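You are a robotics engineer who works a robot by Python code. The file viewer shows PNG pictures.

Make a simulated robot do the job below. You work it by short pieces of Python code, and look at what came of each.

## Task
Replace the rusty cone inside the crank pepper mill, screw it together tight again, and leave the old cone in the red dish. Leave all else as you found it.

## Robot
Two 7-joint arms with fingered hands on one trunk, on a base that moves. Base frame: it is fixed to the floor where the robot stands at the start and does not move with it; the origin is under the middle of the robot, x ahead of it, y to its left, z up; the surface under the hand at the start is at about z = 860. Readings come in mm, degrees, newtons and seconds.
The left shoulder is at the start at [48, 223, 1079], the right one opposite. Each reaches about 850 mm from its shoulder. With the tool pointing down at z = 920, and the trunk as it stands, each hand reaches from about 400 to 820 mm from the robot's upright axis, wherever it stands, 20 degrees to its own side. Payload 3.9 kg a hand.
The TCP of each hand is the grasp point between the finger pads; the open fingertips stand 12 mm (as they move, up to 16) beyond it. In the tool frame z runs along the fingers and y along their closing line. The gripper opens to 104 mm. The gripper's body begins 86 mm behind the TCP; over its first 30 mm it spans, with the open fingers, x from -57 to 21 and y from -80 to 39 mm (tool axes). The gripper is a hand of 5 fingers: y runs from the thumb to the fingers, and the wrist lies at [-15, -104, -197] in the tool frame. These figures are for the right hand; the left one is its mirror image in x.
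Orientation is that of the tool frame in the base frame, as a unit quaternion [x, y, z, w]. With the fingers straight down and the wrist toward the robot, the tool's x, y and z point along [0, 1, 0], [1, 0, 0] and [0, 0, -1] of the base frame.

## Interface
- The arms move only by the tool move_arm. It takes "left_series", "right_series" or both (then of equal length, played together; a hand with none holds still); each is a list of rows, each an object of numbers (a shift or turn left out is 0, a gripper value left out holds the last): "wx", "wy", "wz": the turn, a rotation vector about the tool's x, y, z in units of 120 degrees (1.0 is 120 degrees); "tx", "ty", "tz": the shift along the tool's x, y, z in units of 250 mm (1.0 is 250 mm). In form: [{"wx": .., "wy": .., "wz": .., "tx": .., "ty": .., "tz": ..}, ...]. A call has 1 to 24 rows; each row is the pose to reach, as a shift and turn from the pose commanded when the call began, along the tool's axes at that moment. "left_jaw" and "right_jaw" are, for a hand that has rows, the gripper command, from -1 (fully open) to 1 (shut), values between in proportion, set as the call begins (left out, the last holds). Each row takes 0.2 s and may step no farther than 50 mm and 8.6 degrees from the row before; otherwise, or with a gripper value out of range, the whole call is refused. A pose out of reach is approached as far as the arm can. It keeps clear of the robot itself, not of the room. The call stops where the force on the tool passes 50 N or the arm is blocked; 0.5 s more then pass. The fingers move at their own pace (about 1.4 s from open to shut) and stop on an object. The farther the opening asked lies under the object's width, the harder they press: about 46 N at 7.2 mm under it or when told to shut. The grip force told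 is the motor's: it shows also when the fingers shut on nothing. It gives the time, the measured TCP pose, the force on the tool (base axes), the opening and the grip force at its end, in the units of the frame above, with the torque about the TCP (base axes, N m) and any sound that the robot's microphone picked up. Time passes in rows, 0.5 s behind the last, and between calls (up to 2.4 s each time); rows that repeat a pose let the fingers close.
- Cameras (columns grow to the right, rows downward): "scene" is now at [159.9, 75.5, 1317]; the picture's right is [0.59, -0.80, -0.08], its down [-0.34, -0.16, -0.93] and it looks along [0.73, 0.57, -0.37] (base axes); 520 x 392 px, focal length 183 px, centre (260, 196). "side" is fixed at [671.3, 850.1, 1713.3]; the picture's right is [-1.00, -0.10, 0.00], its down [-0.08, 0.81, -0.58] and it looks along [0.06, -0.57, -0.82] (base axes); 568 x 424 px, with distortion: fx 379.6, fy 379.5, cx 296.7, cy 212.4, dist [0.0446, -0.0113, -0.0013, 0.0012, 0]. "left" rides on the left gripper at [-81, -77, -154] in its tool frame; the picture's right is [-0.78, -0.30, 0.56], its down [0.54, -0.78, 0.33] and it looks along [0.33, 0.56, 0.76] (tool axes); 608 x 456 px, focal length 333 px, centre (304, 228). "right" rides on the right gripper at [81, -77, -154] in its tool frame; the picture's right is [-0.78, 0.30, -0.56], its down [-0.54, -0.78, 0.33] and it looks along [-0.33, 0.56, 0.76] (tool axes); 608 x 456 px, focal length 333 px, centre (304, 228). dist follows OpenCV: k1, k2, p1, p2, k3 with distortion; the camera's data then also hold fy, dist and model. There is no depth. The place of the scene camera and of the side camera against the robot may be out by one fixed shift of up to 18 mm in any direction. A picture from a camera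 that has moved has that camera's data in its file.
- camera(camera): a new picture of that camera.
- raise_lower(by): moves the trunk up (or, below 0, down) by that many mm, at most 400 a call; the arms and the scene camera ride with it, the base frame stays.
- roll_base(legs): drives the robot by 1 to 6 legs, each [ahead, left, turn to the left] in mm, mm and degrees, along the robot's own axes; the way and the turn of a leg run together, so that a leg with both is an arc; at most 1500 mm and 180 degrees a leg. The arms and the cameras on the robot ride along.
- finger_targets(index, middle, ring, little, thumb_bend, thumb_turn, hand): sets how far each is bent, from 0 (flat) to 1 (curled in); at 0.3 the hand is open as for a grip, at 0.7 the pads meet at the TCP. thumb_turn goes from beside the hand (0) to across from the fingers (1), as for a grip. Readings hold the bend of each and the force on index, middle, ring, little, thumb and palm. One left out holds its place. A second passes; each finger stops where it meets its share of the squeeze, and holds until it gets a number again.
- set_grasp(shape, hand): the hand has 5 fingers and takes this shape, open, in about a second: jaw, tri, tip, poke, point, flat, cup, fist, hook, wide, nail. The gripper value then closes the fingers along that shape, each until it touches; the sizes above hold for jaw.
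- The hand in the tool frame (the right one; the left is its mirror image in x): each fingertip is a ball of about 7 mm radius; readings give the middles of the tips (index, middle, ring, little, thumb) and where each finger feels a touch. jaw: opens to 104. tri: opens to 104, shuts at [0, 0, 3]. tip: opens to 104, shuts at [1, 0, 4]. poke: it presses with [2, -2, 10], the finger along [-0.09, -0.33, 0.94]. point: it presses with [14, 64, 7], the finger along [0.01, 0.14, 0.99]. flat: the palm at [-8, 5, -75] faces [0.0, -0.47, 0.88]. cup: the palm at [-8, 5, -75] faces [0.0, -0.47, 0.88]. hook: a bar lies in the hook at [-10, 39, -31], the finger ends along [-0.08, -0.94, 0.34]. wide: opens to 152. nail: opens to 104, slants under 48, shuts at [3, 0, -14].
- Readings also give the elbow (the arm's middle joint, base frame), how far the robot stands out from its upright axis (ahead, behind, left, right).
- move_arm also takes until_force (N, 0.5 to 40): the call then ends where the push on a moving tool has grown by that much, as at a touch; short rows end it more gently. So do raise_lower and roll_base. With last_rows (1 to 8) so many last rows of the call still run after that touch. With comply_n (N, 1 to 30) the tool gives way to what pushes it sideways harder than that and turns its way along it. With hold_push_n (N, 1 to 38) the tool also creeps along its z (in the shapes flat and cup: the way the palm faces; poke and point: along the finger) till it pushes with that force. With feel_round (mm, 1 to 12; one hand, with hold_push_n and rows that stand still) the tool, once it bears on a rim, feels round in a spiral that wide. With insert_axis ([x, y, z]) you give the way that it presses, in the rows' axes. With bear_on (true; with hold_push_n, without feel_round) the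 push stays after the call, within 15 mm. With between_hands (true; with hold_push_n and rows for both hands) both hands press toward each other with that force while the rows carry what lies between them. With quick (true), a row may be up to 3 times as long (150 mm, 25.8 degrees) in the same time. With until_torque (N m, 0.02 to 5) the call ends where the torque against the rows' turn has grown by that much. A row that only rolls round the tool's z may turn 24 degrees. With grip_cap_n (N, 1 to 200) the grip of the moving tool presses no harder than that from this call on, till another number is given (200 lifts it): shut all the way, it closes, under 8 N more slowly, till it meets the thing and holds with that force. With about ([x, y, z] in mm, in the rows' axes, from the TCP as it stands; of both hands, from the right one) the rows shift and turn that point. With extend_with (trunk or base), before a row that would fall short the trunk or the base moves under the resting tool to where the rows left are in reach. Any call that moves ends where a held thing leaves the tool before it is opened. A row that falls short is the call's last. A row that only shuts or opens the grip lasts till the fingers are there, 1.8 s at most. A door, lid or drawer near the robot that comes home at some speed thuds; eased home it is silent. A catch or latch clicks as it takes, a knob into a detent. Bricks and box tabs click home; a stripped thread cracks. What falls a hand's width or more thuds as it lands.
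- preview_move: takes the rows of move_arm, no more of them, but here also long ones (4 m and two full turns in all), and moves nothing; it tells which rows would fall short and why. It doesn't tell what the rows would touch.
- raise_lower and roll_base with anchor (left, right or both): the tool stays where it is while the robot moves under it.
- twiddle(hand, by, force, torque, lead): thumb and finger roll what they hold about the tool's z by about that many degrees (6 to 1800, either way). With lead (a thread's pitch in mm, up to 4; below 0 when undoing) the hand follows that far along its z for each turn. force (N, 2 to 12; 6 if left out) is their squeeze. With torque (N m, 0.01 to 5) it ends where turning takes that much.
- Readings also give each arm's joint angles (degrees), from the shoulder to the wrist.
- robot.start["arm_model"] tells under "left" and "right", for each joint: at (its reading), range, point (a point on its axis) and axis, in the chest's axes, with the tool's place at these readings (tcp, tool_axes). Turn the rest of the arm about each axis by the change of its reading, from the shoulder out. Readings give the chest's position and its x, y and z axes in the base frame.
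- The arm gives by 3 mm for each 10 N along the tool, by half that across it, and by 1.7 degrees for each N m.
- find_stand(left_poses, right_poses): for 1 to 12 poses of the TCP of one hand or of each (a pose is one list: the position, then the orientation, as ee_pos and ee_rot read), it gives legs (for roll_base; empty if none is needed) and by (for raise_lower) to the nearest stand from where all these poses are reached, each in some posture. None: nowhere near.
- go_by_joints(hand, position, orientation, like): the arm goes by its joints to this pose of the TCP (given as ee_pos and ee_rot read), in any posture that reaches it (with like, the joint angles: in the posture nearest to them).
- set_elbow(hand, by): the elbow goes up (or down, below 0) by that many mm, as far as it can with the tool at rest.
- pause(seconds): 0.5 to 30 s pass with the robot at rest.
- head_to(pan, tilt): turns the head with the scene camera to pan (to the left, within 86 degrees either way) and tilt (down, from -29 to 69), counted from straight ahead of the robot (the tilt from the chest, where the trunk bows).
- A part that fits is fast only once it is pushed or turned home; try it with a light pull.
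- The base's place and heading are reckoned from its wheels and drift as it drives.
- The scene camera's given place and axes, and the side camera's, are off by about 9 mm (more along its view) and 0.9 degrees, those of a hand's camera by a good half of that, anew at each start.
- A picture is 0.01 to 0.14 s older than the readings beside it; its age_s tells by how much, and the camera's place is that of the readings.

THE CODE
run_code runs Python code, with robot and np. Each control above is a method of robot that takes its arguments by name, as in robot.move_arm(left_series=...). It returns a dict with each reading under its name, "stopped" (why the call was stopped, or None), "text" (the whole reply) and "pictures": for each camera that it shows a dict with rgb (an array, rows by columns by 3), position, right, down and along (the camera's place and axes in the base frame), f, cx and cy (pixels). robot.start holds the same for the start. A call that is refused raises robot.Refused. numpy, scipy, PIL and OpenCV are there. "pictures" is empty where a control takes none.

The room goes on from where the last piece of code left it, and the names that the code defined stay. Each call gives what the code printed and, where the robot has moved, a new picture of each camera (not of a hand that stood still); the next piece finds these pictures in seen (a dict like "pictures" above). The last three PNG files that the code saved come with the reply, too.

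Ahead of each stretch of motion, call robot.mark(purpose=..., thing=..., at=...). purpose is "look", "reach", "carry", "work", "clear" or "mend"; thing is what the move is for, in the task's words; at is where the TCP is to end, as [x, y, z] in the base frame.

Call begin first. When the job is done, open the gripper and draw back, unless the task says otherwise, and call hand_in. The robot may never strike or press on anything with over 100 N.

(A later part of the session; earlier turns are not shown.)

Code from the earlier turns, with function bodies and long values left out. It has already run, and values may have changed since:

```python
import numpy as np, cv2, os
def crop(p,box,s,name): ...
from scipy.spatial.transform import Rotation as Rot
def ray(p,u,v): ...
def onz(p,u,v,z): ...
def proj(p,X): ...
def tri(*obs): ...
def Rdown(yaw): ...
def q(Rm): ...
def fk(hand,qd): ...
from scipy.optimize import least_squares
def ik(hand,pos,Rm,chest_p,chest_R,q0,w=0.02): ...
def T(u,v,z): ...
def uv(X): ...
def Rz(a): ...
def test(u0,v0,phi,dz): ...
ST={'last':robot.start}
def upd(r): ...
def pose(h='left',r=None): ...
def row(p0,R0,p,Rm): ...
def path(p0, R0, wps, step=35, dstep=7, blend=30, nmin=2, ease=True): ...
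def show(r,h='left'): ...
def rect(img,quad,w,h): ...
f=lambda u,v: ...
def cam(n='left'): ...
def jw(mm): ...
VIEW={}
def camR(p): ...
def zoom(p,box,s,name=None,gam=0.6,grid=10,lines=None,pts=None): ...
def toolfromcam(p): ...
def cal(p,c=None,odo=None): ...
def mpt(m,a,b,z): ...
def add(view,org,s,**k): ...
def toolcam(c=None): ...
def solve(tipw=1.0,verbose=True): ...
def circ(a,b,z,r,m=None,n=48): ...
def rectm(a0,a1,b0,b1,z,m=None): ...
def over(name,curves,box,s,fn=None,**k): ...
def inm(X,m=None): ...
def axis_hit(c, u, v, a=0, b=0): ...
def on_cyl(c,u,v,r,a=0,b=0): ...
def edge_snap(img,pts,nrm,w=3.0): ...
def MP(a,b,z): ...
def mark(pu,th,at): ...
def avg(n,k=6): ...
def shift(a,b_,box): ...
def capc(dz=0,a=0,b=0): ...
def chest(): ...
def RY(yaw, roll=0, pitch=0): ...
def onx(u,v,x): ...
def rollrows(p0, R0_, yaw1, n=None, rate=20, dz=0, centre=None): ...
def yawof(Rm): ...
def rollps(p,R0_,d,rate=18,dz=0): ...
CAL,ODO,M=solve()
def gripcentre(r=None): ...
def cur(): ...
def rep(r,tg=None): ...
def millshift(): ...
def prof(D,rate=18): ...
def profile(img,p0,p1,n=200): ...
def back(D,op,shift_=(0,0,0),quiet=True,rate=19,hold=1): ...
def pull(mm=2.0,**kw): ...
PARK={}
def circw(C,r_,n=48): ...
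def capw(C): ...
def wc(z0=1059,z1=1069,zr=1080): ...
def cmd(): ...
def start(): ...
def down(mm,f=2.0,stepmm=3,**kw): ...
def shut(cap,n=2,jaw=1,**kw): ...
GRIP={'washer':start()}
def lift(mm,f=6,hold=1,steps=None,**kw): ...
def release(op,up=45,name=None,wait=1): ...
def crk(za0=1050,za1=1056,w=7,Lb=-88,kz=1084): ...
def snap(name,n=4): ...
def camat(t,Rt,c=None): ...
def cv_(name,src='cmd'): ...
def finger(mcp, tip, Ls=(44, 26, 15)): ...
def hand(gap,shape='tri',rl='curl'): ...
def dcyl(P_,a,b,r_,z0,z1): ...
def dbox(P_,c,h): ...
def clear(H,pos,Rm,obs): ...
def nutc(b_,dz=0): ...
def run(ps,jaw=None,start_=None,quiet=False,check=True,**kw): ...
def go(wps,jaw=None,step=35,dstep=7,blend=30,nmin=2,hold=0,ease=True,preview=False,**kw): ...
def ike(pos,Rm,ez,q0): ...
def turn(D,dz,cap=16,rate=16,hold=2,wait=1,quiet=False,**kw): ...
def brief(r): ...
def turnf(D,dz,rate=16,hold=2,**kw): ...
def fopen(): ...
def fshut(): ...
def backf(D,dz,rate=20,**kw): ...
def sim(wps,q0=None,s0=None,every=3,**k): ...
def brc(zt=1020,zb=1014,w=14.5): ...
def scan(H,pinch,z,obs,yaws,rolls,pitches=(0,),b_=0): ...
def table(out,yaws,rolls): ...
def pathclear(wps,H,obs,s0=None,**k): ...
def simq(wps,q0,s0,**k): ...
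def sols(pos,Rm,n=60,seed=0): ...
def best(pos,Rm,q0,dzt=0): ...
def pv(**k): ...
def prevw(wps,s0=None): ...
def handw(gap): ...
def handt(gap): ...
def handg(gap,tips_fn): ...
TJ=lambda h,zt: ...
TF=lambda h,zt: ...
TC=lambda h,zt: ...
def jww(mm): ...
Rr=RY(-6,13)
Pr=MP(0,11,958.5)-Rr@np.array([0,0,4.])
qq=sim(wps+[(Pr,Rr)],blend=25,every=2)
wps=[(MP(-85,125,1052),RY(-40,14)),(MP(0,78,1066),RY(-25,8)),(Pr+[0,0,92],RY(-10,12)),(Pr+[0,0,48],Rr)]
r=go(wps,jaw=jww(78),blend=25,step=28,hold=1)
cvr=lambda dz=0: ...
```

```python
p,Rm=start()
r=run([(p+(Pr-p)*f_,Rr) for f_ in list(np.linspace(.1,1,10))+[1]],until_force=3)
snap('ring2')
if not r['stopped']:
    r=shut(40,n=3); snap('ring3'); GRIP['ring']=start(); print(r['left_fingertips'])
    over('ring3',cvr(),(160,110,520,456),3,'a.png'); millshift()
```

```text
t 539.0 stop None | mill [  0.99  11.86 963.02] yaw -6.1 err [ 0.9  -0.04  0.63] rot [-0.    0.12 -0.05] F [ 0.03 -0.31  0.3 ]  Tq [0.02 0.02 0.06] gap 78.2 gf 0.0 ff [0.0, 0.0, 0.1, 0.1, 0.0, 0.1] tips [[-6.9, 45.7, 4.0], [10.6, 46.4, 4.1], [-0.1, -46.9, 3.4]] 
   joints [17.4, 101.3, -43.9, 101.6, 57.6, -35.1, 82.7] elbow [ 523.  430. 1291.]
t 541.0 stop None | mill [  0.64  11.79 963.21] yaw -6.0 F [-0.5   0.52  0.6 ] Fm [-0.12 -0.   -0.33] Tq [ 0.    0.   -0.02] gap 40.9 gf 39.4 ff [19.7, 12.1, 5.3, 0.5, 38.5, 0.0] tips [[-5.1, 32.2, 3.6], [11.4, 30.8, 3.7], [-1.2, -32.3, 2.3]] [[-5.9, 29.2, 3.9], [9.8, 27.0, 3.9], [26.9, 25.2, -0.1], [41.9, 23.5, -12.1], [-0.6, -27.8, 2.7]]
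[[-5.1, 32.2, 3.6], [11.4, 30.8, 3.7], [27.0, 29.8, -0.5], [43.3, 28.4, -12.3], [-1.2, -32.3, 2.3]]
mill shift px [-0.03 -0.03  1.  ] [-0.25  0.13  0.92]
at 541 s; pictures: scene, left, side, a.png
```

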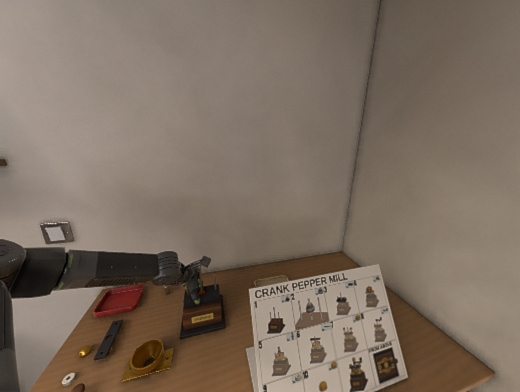

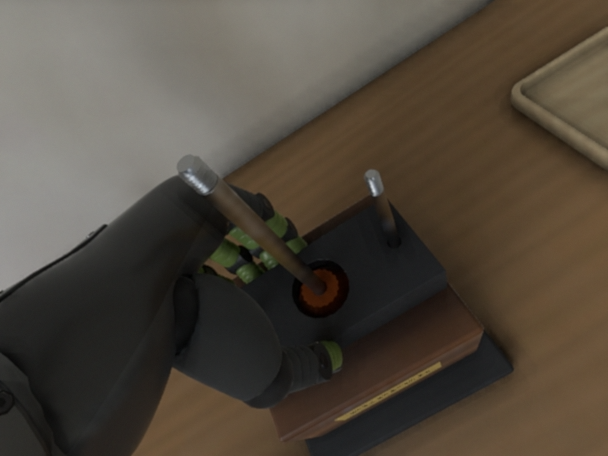

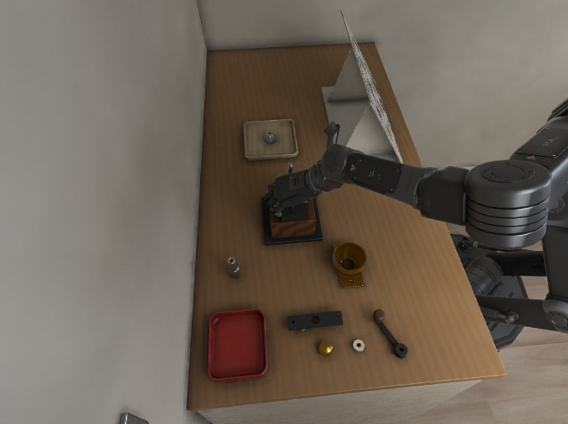

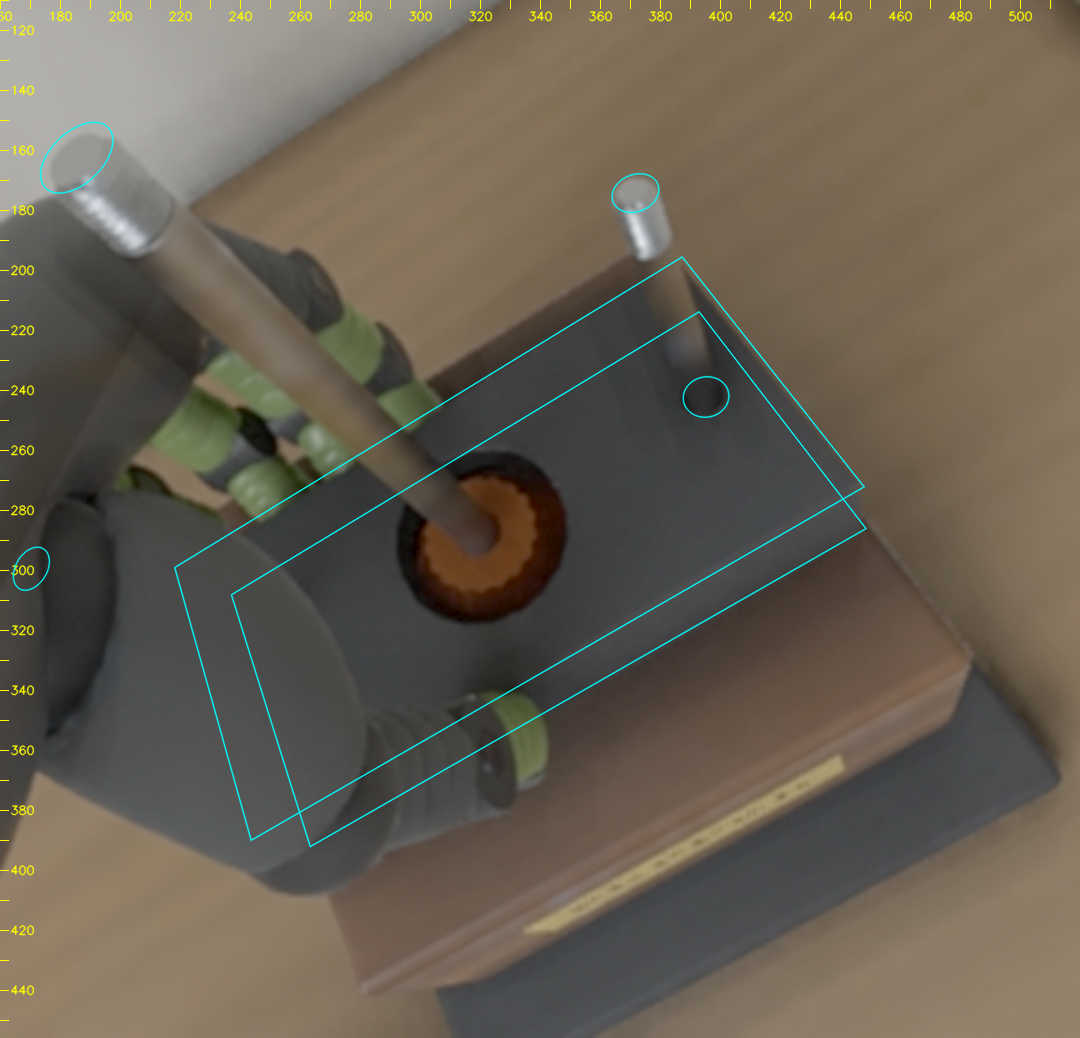

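```python
mark('carry','ring block of the pepper mill',MP(-145,-5,878))
r=lift(30,f=18,hold=3)
snap('ring4'); dz=start()[0][2]-GRIP['ring'][0][2]; print(dz)
over('ring4',cvr(dz),(160,110,520,456),3,'a.png'); millshift()
```

```text
t 543.1 stop None | mill [  0.82  10.58 993.09] yaw -6.0 err [ 0.73 -1.31  0.64] rot [ 0.02  0.18 -0.05] F [-1.05 -0.59 -5.  ] Fm [-0.21 -0.35 -6.41] Tq [ 0.06  0.02 -0.05] gap 39.0 gf 39.6 ff [19.4, 12.2, 4.9, 1.7, 39.1, 0.1] tips [[-5.1, 32.2, 3.6], [11.4, 30.8, 3.7], [-0.7, -32.3, 2.2]] [[-5.4, 27.5, 3.6], [10.8, 27.1, 3.8], [27.2, 25.1, -0.4], [42.3, 23.2, -12.1], [0.0, -29.8, 3.3]]
   joints [18.3, 104.6, -41.9, 103.0, 63.1, -36.6, 79.2] elbow [ 517.  436. 1312.]
29.899999999999977
mill shift px [-0.07 -0.03  1.  ] [-0.24  0.17  0.92]
at 543 s; pictures: scene, left, side, a.png
```

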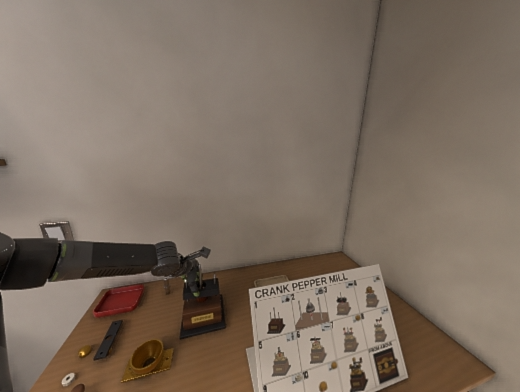

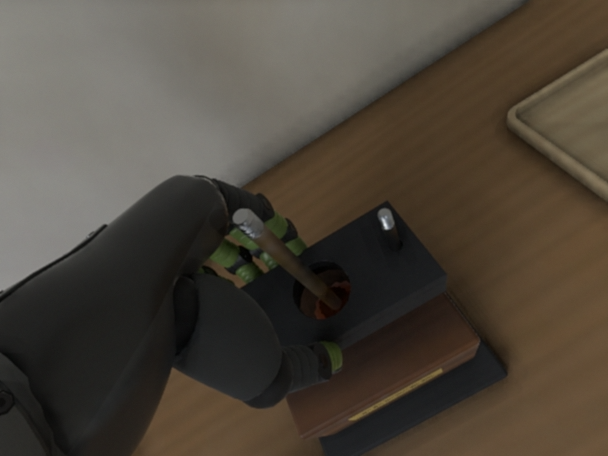

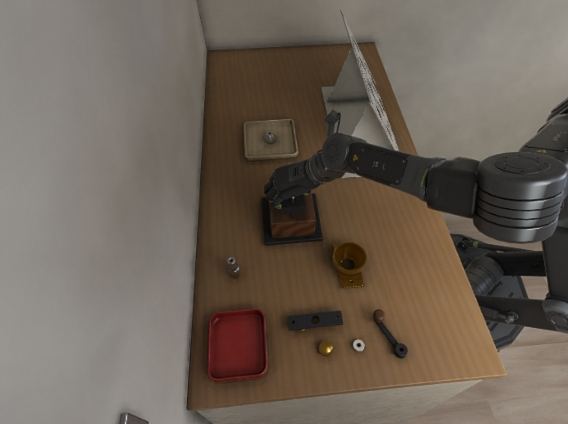

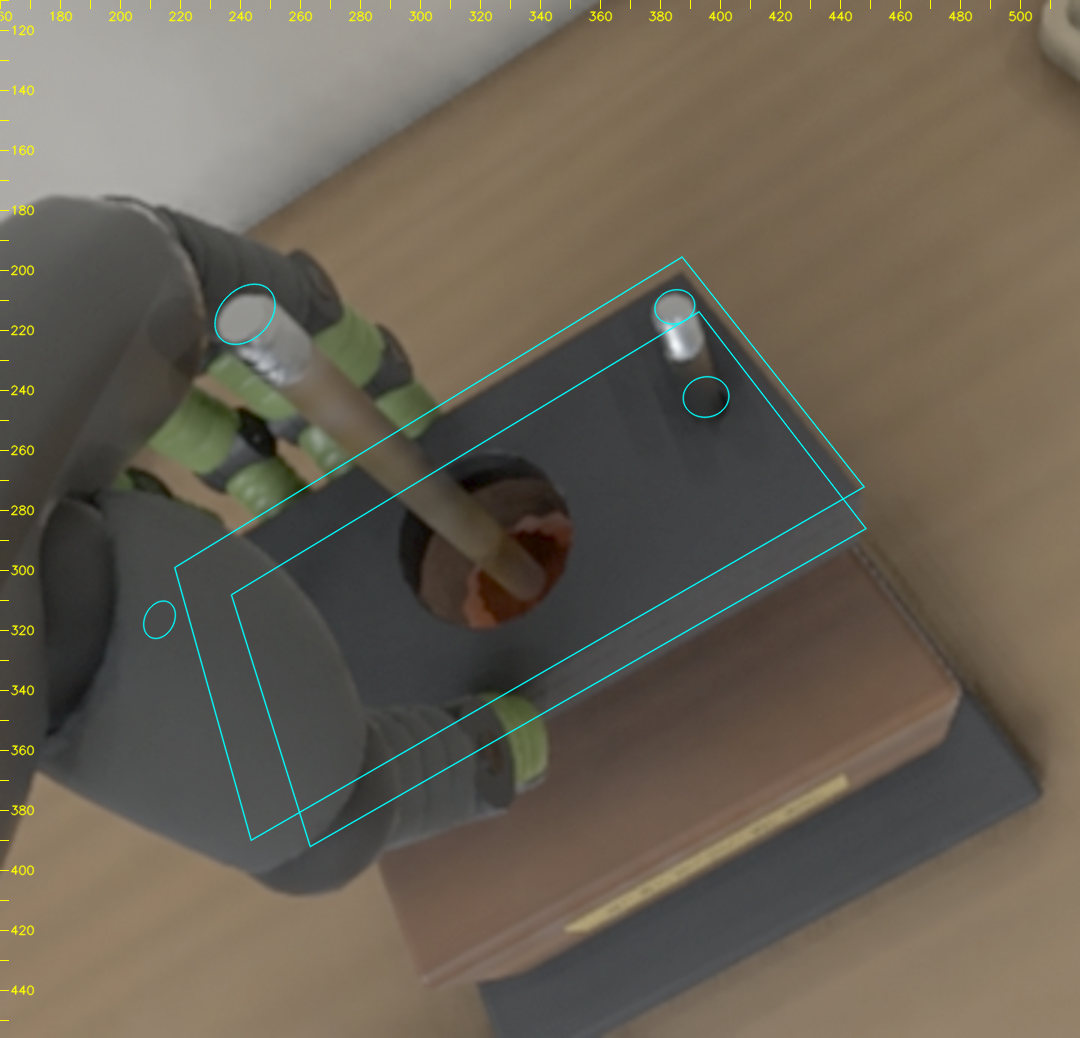

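```python
r=lift(62,f=7,hold=2)
snap('ring5',6); dz=start()[0][2]-GRIP['ring'][0][2]; print(dz)
over('ring5',cvr(dz),(160,110,520,456),3,'a.png'); millshift()
```

```text
t 545.4 stop stopped in row 9 (left hand): the force on the tool changed by as much as was asked; the commanded pose now lies on the row's line, as far along as the tool got | mill [   0.68   10.17 1019.68] yaw -6.0 err [  0.58  -1.72 -34.67] rot [-0.12  0.18 -0.03] F [-2.73  2.02 -9.6 ]  Tq [-0.03  0.04 -0.12] gap 38.3 gf 39.3 ff [20.0, 11.0, 4.2, 1.9, 39.3, 0.1] tips [[-5.1, 32.2, 3.6], [12.2, 30.8, 4.5], [0.0, -33.8, 3.0]] [[-4.8, 28.1, 3.6], [10.7, 26.0, 4.3], [27.5, 24.5, 0.0], [43.4, 23.4, -12.0], [-0.2, -29.2, 2.8]]
   > stopped in row 9 (left hand): the force on the tool changed by as much as was asked; the commanded pose now lies on the row's line, as far along as the tool got
   joints [19.2, 106.9, -39.7, 103.6, 68.1, -38.4, 75.9] elbow [ 509.  438. 1322.]
58.049999999999955
mill shift px [-0.05 -0.02  1.  ] [-0.24  0.17  0.92]
at 545 s; pictures: scene, left, side, a.png
```

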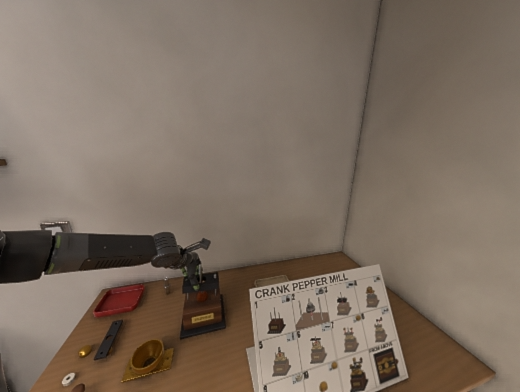

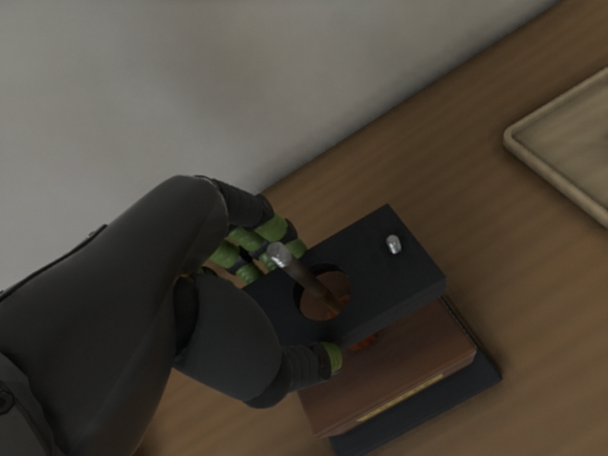

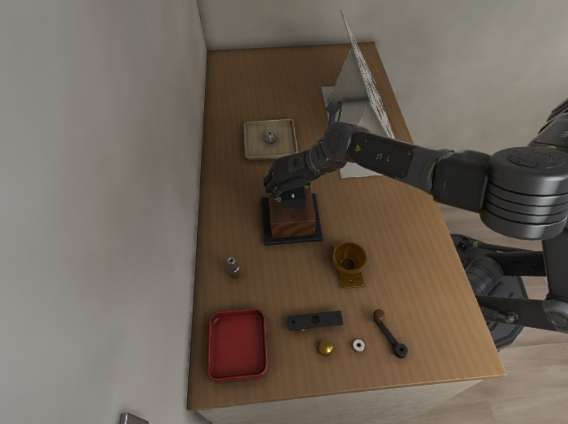

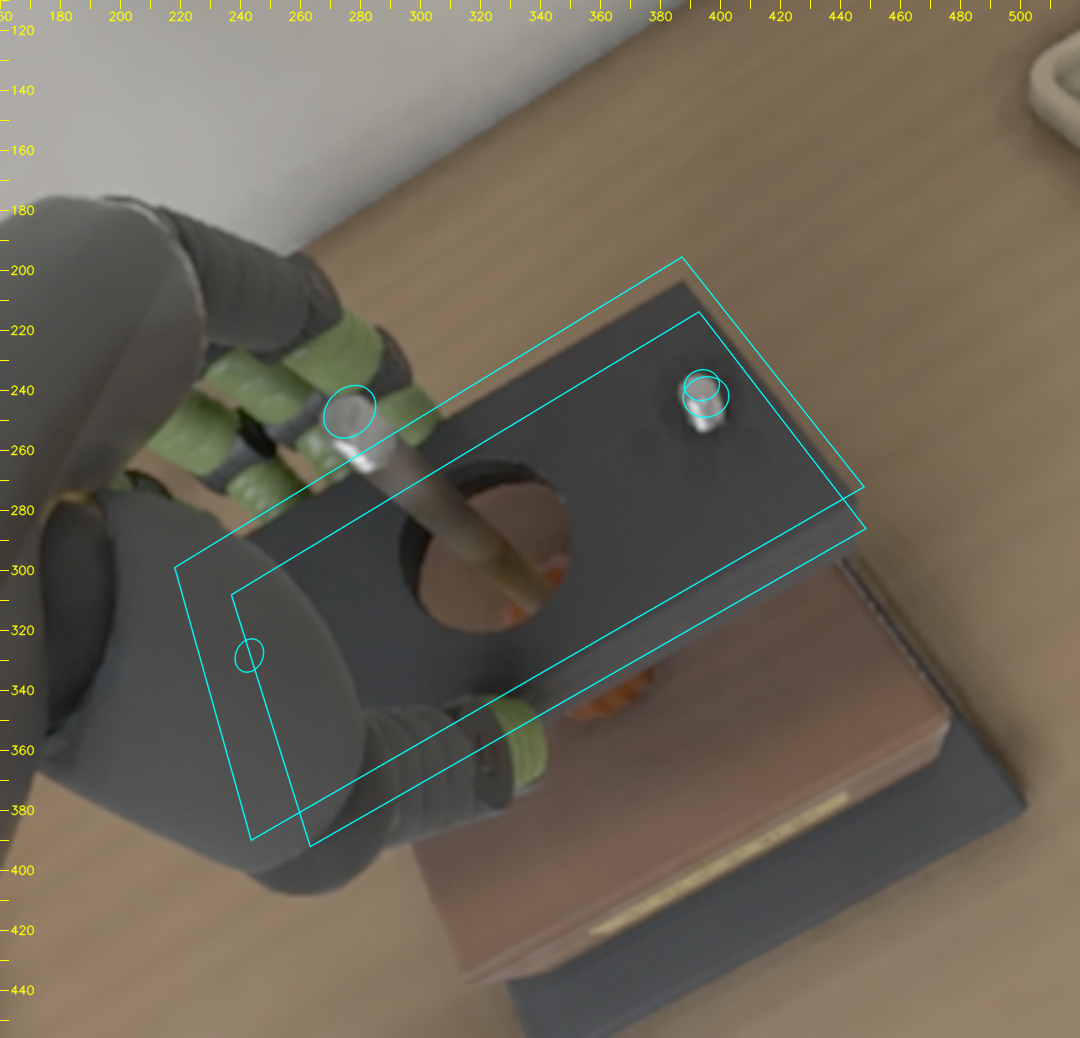

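```python
def enh(name,box,s,fn,lo=None,hi=None,lines=None):
    img=VIEW[name]['rgb'].astype(float); c=img[box[1]:box[3],box[0]:box[2]]
    lo=np.percentile(c,1) if lo is None else lo; hi=np.percentile(c,80) if hi is None else hi
    g=(np.clip((img-lo)/(hi-lo),0,1)*255).astype(np.uint8); return zoom(g,box,s,fn,gam=0.8,lines=lines)
snap('ring5',10)
enh('ring3',(280,185,460,345),6,'a.png');enh('ring5',(280,185,460,345),6,'b.png')
print(ST['last']['text'])
```

```text
time: 545.4
left_ee_pos: [741.4, 304.5, 1020.3]
left_ee_rot: [0.663, 0.74, -0.077, 0.084]
left_ft_force: [-3.1, 1.4, -9.6]
left_wrist_torque: [-0.04, 0.03, -0.12]
left_finger_gap: 38.3
left_grasp_force: 39.3
left_shape: wide
left_bend: [0.51, 0.52, 0.53, 0.56, 0.55, 1.0]
left_finger forces: [20.0, 11.0, 4.2, 1.9, 39.3, 0.1]
left_fingertips: [[-5.1, 32.2, 3.6], [12.2, 30.8, 4.5], [27.9, 29.3, -0.3], [42.2, 27.0, -11.9], [0.0, -33.8, 3.0]]
left_touch: [[-4.8, 28.1, 3.6], [10.7, 26.0, 4.3], [27.5, 24.5, 0.0], [43.4, 23.4, -12.0], [-0.2, -29.2, 2.8]]
left_joint angles: [19.2, 106.9, -39.7, 103.6, 68.1, -38.4, 75.9]
left_elbow: [412.8, 529.8, 1321.5]
right_ee_pos: [240.9, -359.4, 1258.7]
right_ee_rot: [0.911, 0.413, -0.003, -0.001]
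right_ft_force: [-0.3, -0.5, 0.0]
right_wrist_torque: [0.0, -0.02, -0.02]
right_finger_gap: 103.6
right_grasp_force: 0.1
right_shape: jaw
right_bend: [0.3, 0.3, 0.3, 0.3, 0.3, 0.97]
right_finger forces: [0.1, 0.0, 0.0, 0.0, 0.0, 0.0]
right_fingertips: [[5.6, 57.8, 3.2], [-10.9, 59.2, 4.5], [-28.8, 59.6, 0.6], [-43.3, 57.5, -18.7], [-0.8, -58.5, 2.1]]
right_joint angles: [106.9, 54.7, -69.3, 107.8, -100.0, 97.2, -129.7]
right_elbow: [-100.7, -373.6, 1305.7]
left joints allow a turn about the tool's z of: [20.0, -150.0]
trunk travel left (down, up): [-354.0, 38.0]
robot x, y, heading: [59.9, 126.5, -41.3]
stands out: [532.0, 332.0, 660.0, 552.0]
chest position: [38.6, 142.5, 1239.8]
chest axes: [[0.7526, -0.6585, -0.0065], [0.6585, 0.7526, -0.002], [0.0062, -0.0027, 1.0]]
head pan, tilt: [36.5, 15.5]
stopped in row 9 (left hand): the force on the tool changed by as much as was asked; the commanded pose now lies on the row's line, as far along as the tool got
at 545 s; pictures: scene, side, a.png, b.png
```

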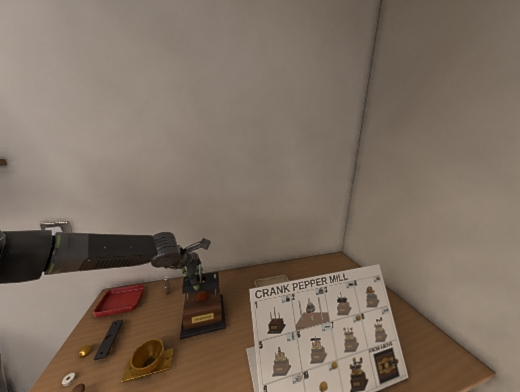

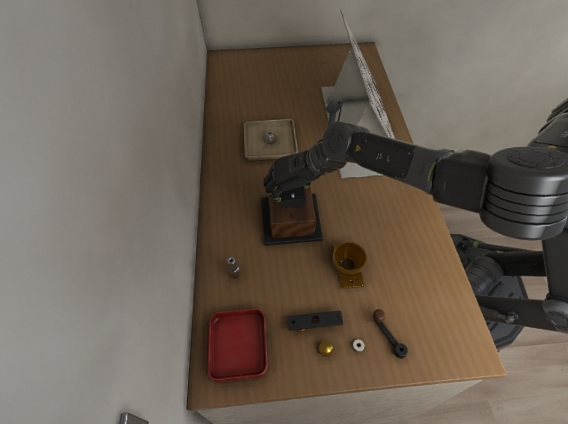

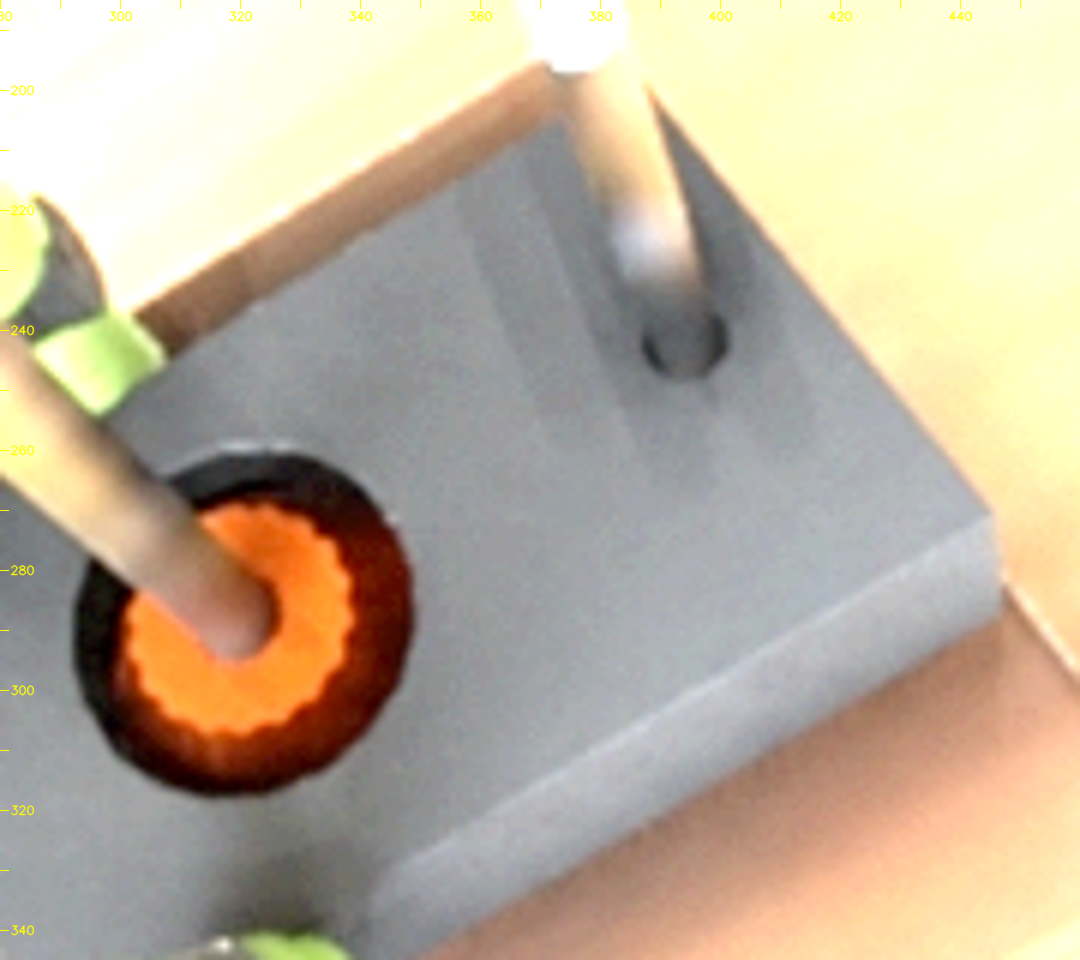

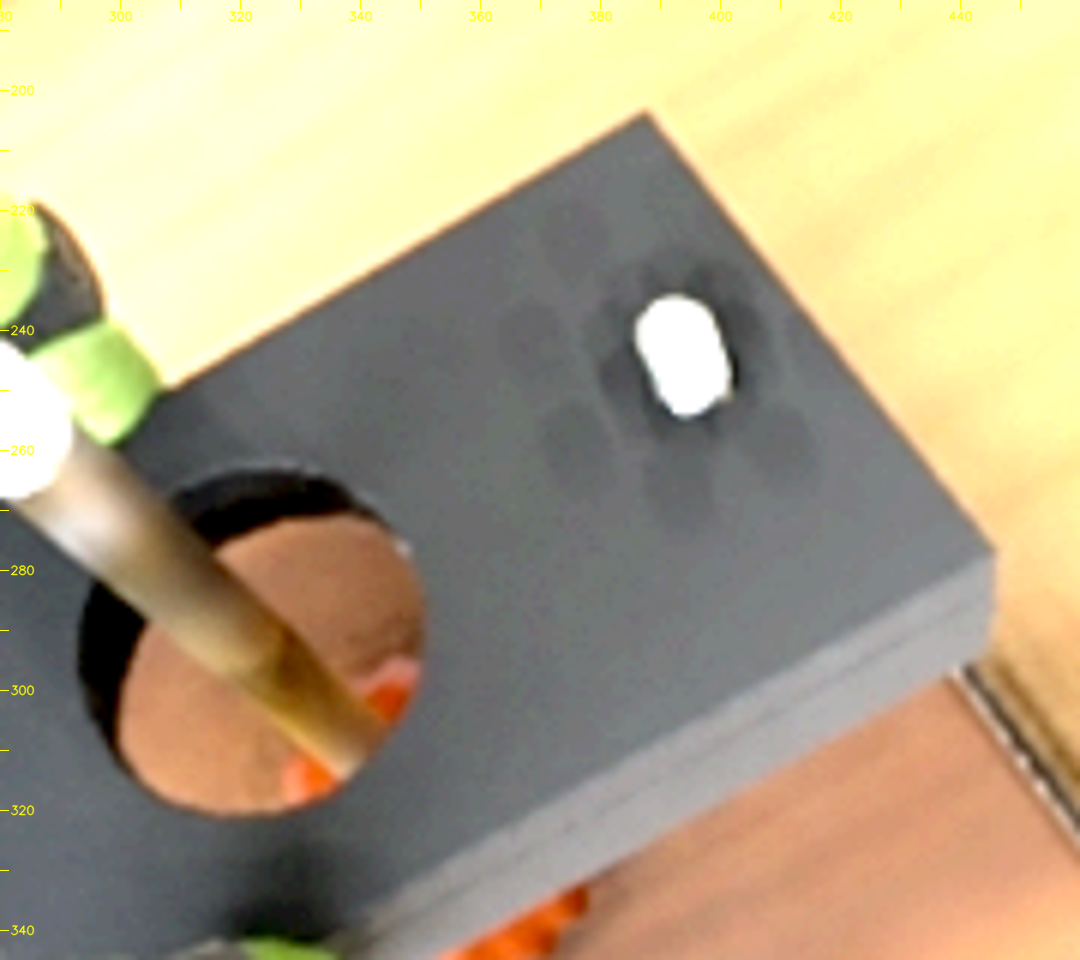

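```python
c3=cv_('ring3'); g0,G0=GRIP['ring']
Wp=np.array([MP(0,0,966.5),MP(28,-60,966.5),MP(-28,-60,966.5),MP(28,0,966.5),MP(-28,0,966.5)])
p3=np.array([(320.5,288.9),(385.9,196.6),(445,270.5)]); p5=np.array([(321.9,292),(387.5,203.3),(445.8,276.7)])
print(proj(c3,Wp[:3])-p3)
Qm=Rz(M['psi'])
def mv(x,W): return (W-Wp[0])@(Qm@Rot.from_rotvec(np.radians(x[3:])).as_matrix()@Qm.T).T+Wp[0]+Qm@x[:3]
def f(x): return np.r_[((proj(c3,mv(x,Wp[:3]))-proj(c3,Wp[:3]))-(p5-p3)).ravel()/.3, x[:3]/[1,1,2], x[3:]/[3,1,1]]
s=least_squares(f,np.zeros(6)); print(s.x.round(2),s.fun.round(1),np.sqrt(np.diag(np.linalg.inv(s.jac.T@s.jac))).round(2))
```

```text
[[-0.82 -1.58]
 [ 1.5  -0.92]
 [ 3.03  1.8 ]]
[-1.19  0.38 -1.81  3.67 -0.14  0.09] [-0.1  0.1  0.3 -0.1 -0.2 -0.2 -1.2  0.4 -0.9  1.2 -0.1  0.1] [0.25 0.14 0.63 0.79 0.63 0.26]
at 545 s; pictures: none, as the robot has not moved
```

```python
mark('mend','ring block of the pepper mill',Pr+[0,0,98])
p,Rm=start(); Cb=MP(0,0,955.5+58-2)
def about(p,Rm,C,rv_mill,sh=(0,0,0)):
    D=Rot.from_rotvec(np.radians(Qm@np.array(rv_mill,float))).as_matrix(); return C+D@(p-C)+Qm@np.array(sh,float),D@Rm
ps=[about(p,Rm,Cb,(-2.2,0,0),(-.2,.1,0)),about(p,Rm,Cb,(-4.4,0,0),(-.3,.2,0))]
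ps+=[about(p,Rm,Cb,(-4.4-0.02*h,0,0),(-.3,.2,h)) for h in (1,4,9,14,19,24,29,34,38,40,40)]
r=run(ps,until_force=8,grip_cap_n=46)
snap('ring6',6); dz=start()[0][2]-GRIP['ring'][0][2]; print(dz)
over('ring6',cvr(dz-2),(160,110,520,456),3,'a.png'); millshift()
```

```text
t 549.0 stop None | mill [  -1.62   12.51 1058.99] yaw -5.9 err [-1.41 -0.34 -0.4 ] rot [0.22 0.21 0.05] F [ 0.31  0.03 -4.8 ]  Tq [ 0.   -0.03 -0.02] gap 37.4 gf 46.4 ff [23.4, 13.1, 6.0, 2.4, 44.6, 0.0] tips [[-3.9, 31.2, 4.8], [12.2, 30.3, 3.3], [0.0, -33.8, 3.0]] [[-3.8, 27.7, 3.8], [10.6, 26.0, 3.9], [27.8, 24.5, -0.4], [43.6, 23.2, -12.5], [0.7, -29.0, 2.5]]
   joints [22.6, 112.7, -42.1, 104.5, 77.9, -33.3, 71.9] elbow [ 493.  444. 1351.]
96.79999999999995
mill shift px [-0.08  0.02  1.  ] [-0.22  0.19  0.92]
at 549 s; pictures: scene, left, side, a.png
```

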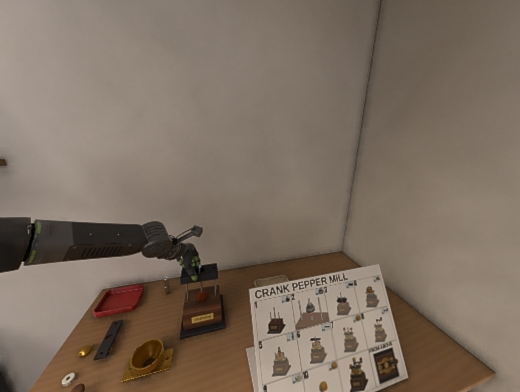

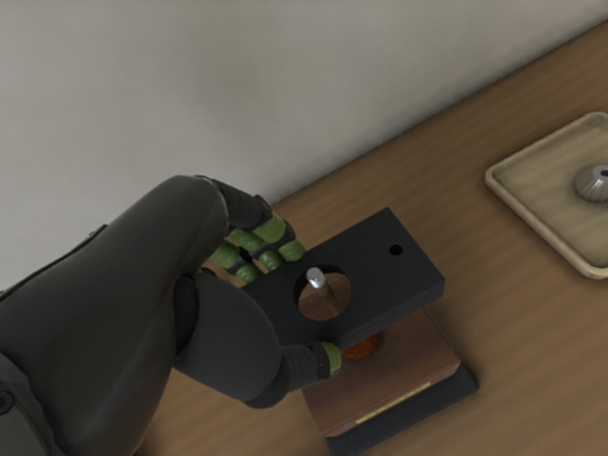

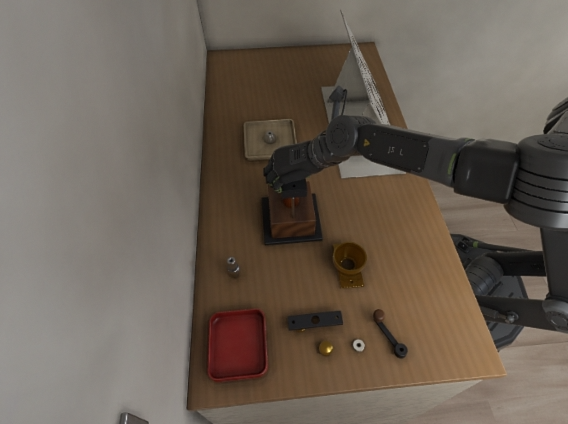

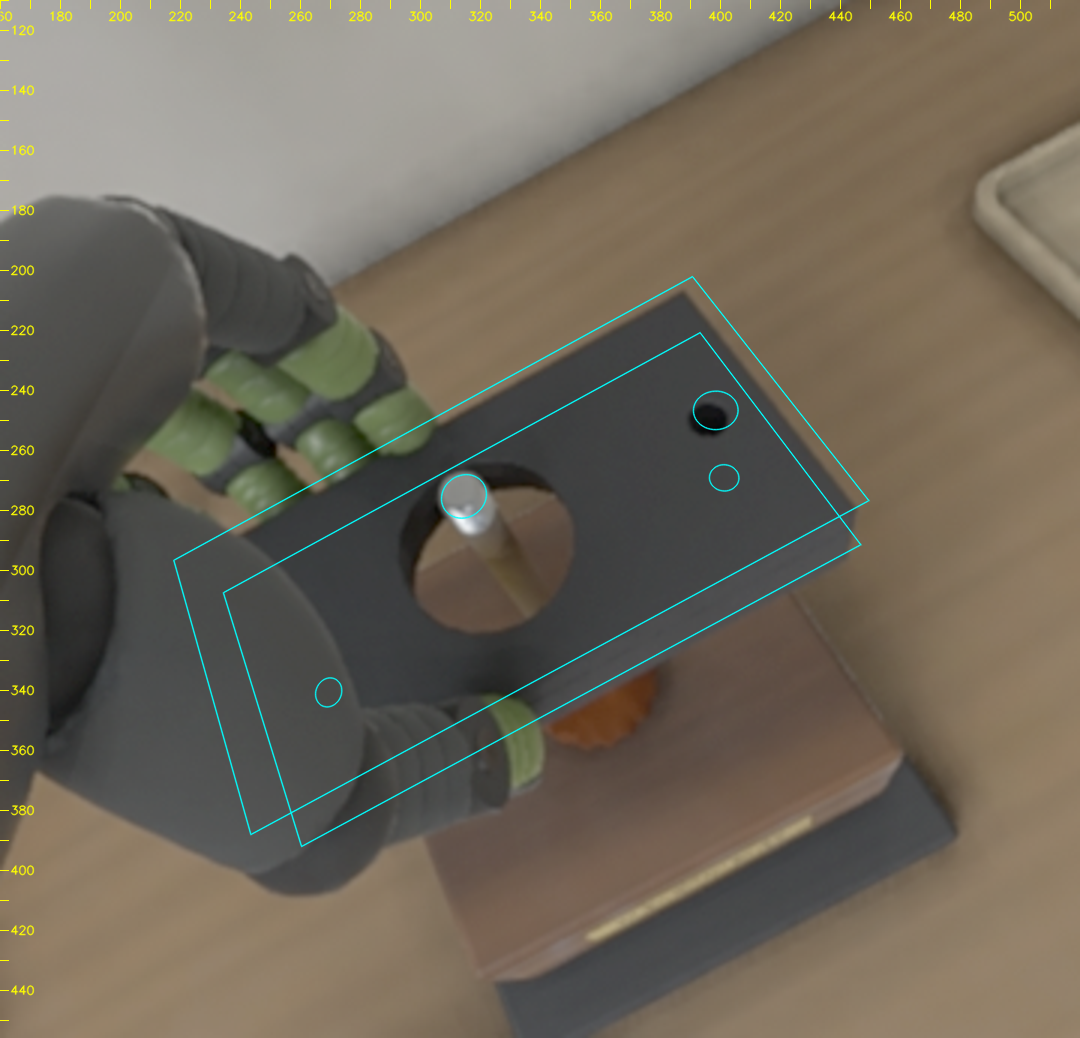

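```python
mark('carry','ring block of the pepper mill',MP(-148,0,879))
p,Rm=start(); RingR=Rm.copy(); GRIP['ring_up']=(p,Rm)
Rm2=about(p,Rm,p,(-1.2,0,0))[1]
wps=[(np.r_[p[:2],1132],Rm),(MP(-90,5,1120),Rm),(MP(-148,0,1020),Rm2),(MP(-148,0,893),Rm2)]
pathclear(wps,handg(54,TJ),['rodL','rodR','box','table'],blend=[14,40,40])
sim(wps,blend=[14,40,40],step=28)
r=go(wps,blend=[14,40,40],step=28,hold=1)
r=down(22,f=4,stepmm=2)
snap('ring_down')
enh('ring_down',(280,185,460,345),6,'a.png')
```

```text
min clear ((16.9, 'table', 'ring'), array([-148.,    0.,  893.]))
   [  -0.   13. 1071.] [ 23. 113. -41. 103.  80. -34.  69.] 0.0 [ 491.  445. 1352.]
   [ -18.   11. 1130.] [ 26. 118. -37. 106.  89. -40.  65.] 0.0 [ 469.  453. 1377.]
   [ -90.    5. 1109.] [ 31. 124. -44. 123.  76. -37.  84.] 0.0 [ 440.  465. 1396.]
   [-133.    1. 1046.] [ 37. 119. -58. 133.  51. -39. 103.] 0.0 [ 450.  476. 1363.]
   [-148.    0.  971.] [ 40. 111. -73. 133.  28. -41. 118.] 0.0 [ 479.  471. 1319.]
   [-148.    0.  901.] [ 40. 102. -83. 127.  11. -42. 130.] 0.0 [ 506.  454. 1278.]
   [-148.    0.  893.] [ 39. 101. -84. 126.   9. -42. 131.] 0.0 [ 509.  452. 1273.]
t 552.8 stop None | mill [-150.39   -0.71  893.04] yaw -6.1 err [-2.39 -0.71  0.04] rot [ 0.19  0.3  -0.15] F [ 0.52 -0.42 -6.6 ]  Tq [0.06 0.02 0.  ] gap 36.1 gf 45.6 ff [22.4, 13.1, 5.6, 4.6, 45.7, 0.0] tips [[-6.8, 30.6, 4.3], [11.3, 30.1, 3.7], [1.9, -32.6, 3.2]] [[-6.9, 27.6, 4.2], [11.6, 26.3, 4.2], [26.7, 24.8, 0.0], [43.0, 24.1, -11.6], [1.7, -28.5, 3.0]]
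   joints [38.2, 101.0, -82.6, 127.4, 9.5, -42.4, 130.8] elbow [ 510.  452. 1274.]
t 554.4 stop stopped in row 6 (left hand): the force on the tool changed by as much as was asked; the commanded pose now lies on the row's line, as far along as the tool got | mill [-149.05    0.79  885.26] yaw -6.0 err [-1.01  0.65 14.11] rot [0.12 0.04 0.01] F [-0.19  0.55 -3.1 ]  Tq [-0.    0.04 -0.05] gap 36.2 gf 46.6 ff [23.3, 11.6, 5.2, 3.6, 43.8, 0.1] tips [[-6.8, 30.6, 4.3], [11.3, 30.1, 3.7], [0.8, -33.5, 2.9]] [[-8.7, 27.7, 3.9], [9.7, 26.2, 4.3], [27.4, 24.8, -0.2], [42.0, 22.5, -12.0], [0.0, -28.7, 3.0]]
   > stopped in row 6 (left hand): the force on the tool changed by as much as was asked; the commanded pose now lies on the row's line, as far along as the tool got
   joints [38.0, 100.0, -83.6, 126.3, 7.2, -42.3, 132.5] elbow [ 510.  450. 1272.]
at 554 s; pictures: scene, left, side, a.png
```

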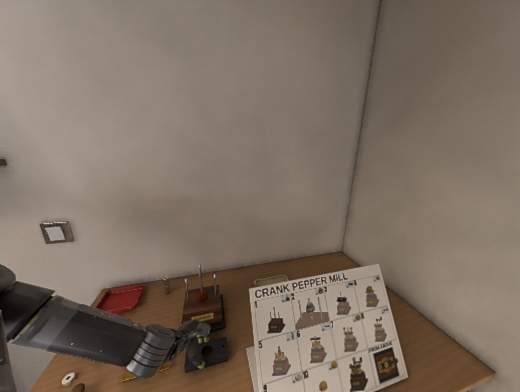

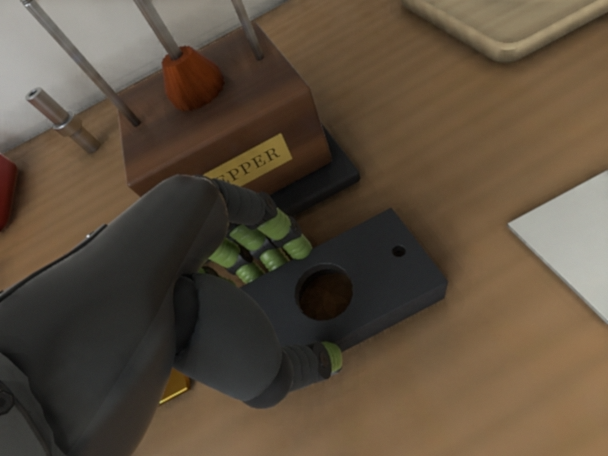

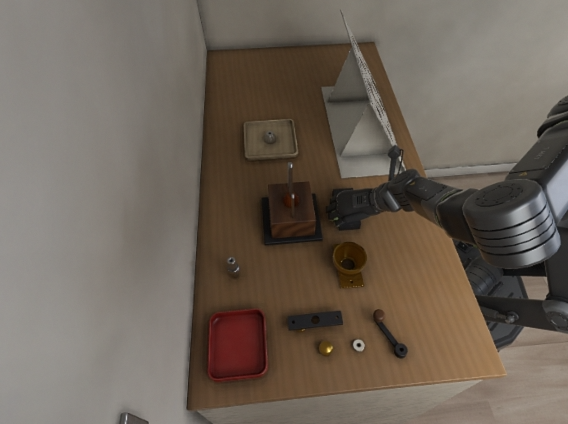

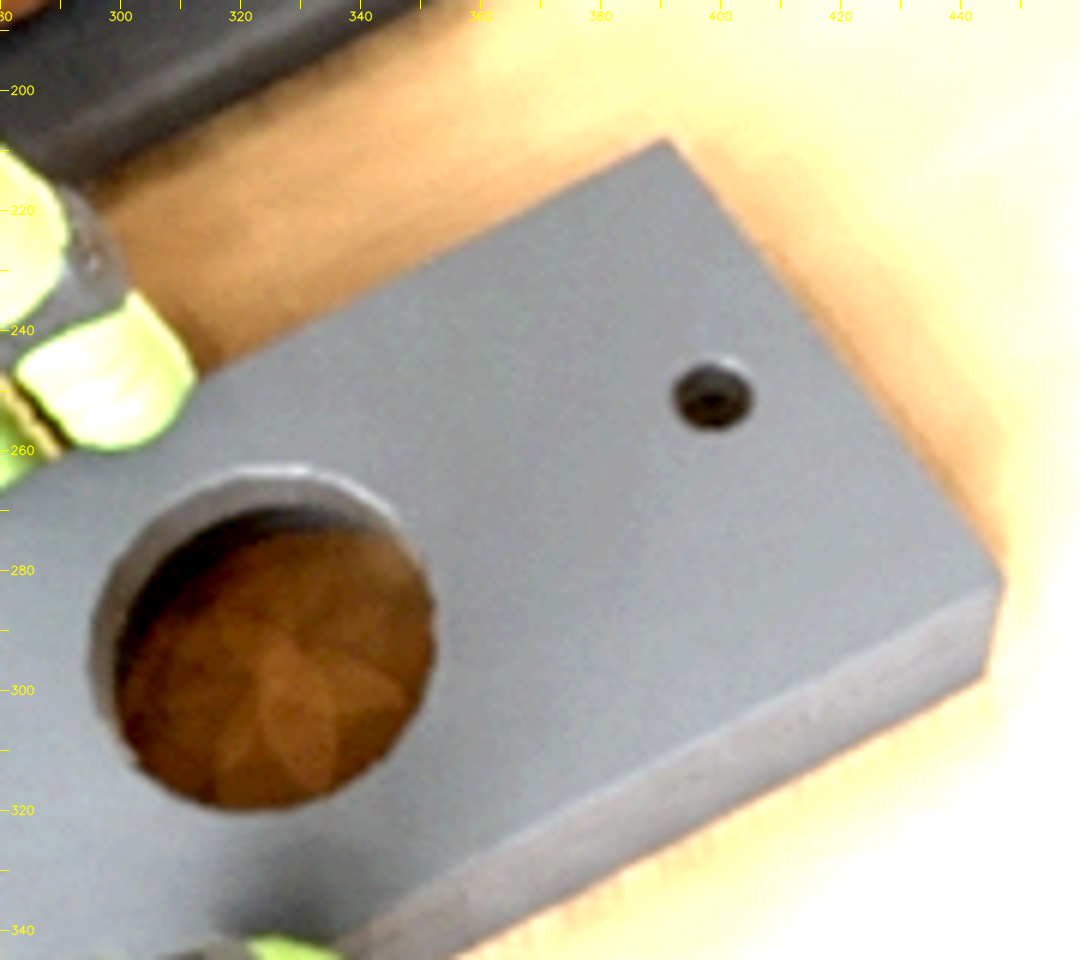

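```python
PARK['ring']=start(); print(inm(PARK['ring'][0]))
mark('clear','ring block of the pepper mill',PARK['ring'][0]+[0,0,70])
p,Rm=start()
r=run([(p,Rm)]*2+[(p+[0,0,h],Rm) for h in (5,22,48,64,70,70)],jaw=jww(84))
snap('ring_parked',8)
zoom(VIEW['ring_down'],(130,10,270,130),8,'a.png'); zoom(VIEW['ring_parked'],(150,60,310,200),7,'b.png')
```

```text
[-147.99    0.12  885.3 ]
t 558.2 stop None | mill [-148.51   -0.28  953.14] yaw -6.0 err [-0.52 -0.4  -2.16] rot [ 0.05 -0.16 -0.06] F [-0.48  0.62 -0.4 ]  Tq [-0.01 -0.02 -0.01] gap 83.8 gf 0.1 ff [0.1, 0.1, 0.0, 0.0, 0.0, 0.0] tips [[-5.8, 49.4, 5.3], [10.7, 49.0, 3.8], [-0.6, -49.7, 3.5]] 
   joints [38.7, 108.9, -74.2, 132.5, 22.8, -41.7, 121.8] elbow [ 487.  469. 1310.]
at 558 s; pictures: scene, left, side, a.png, b.png
```

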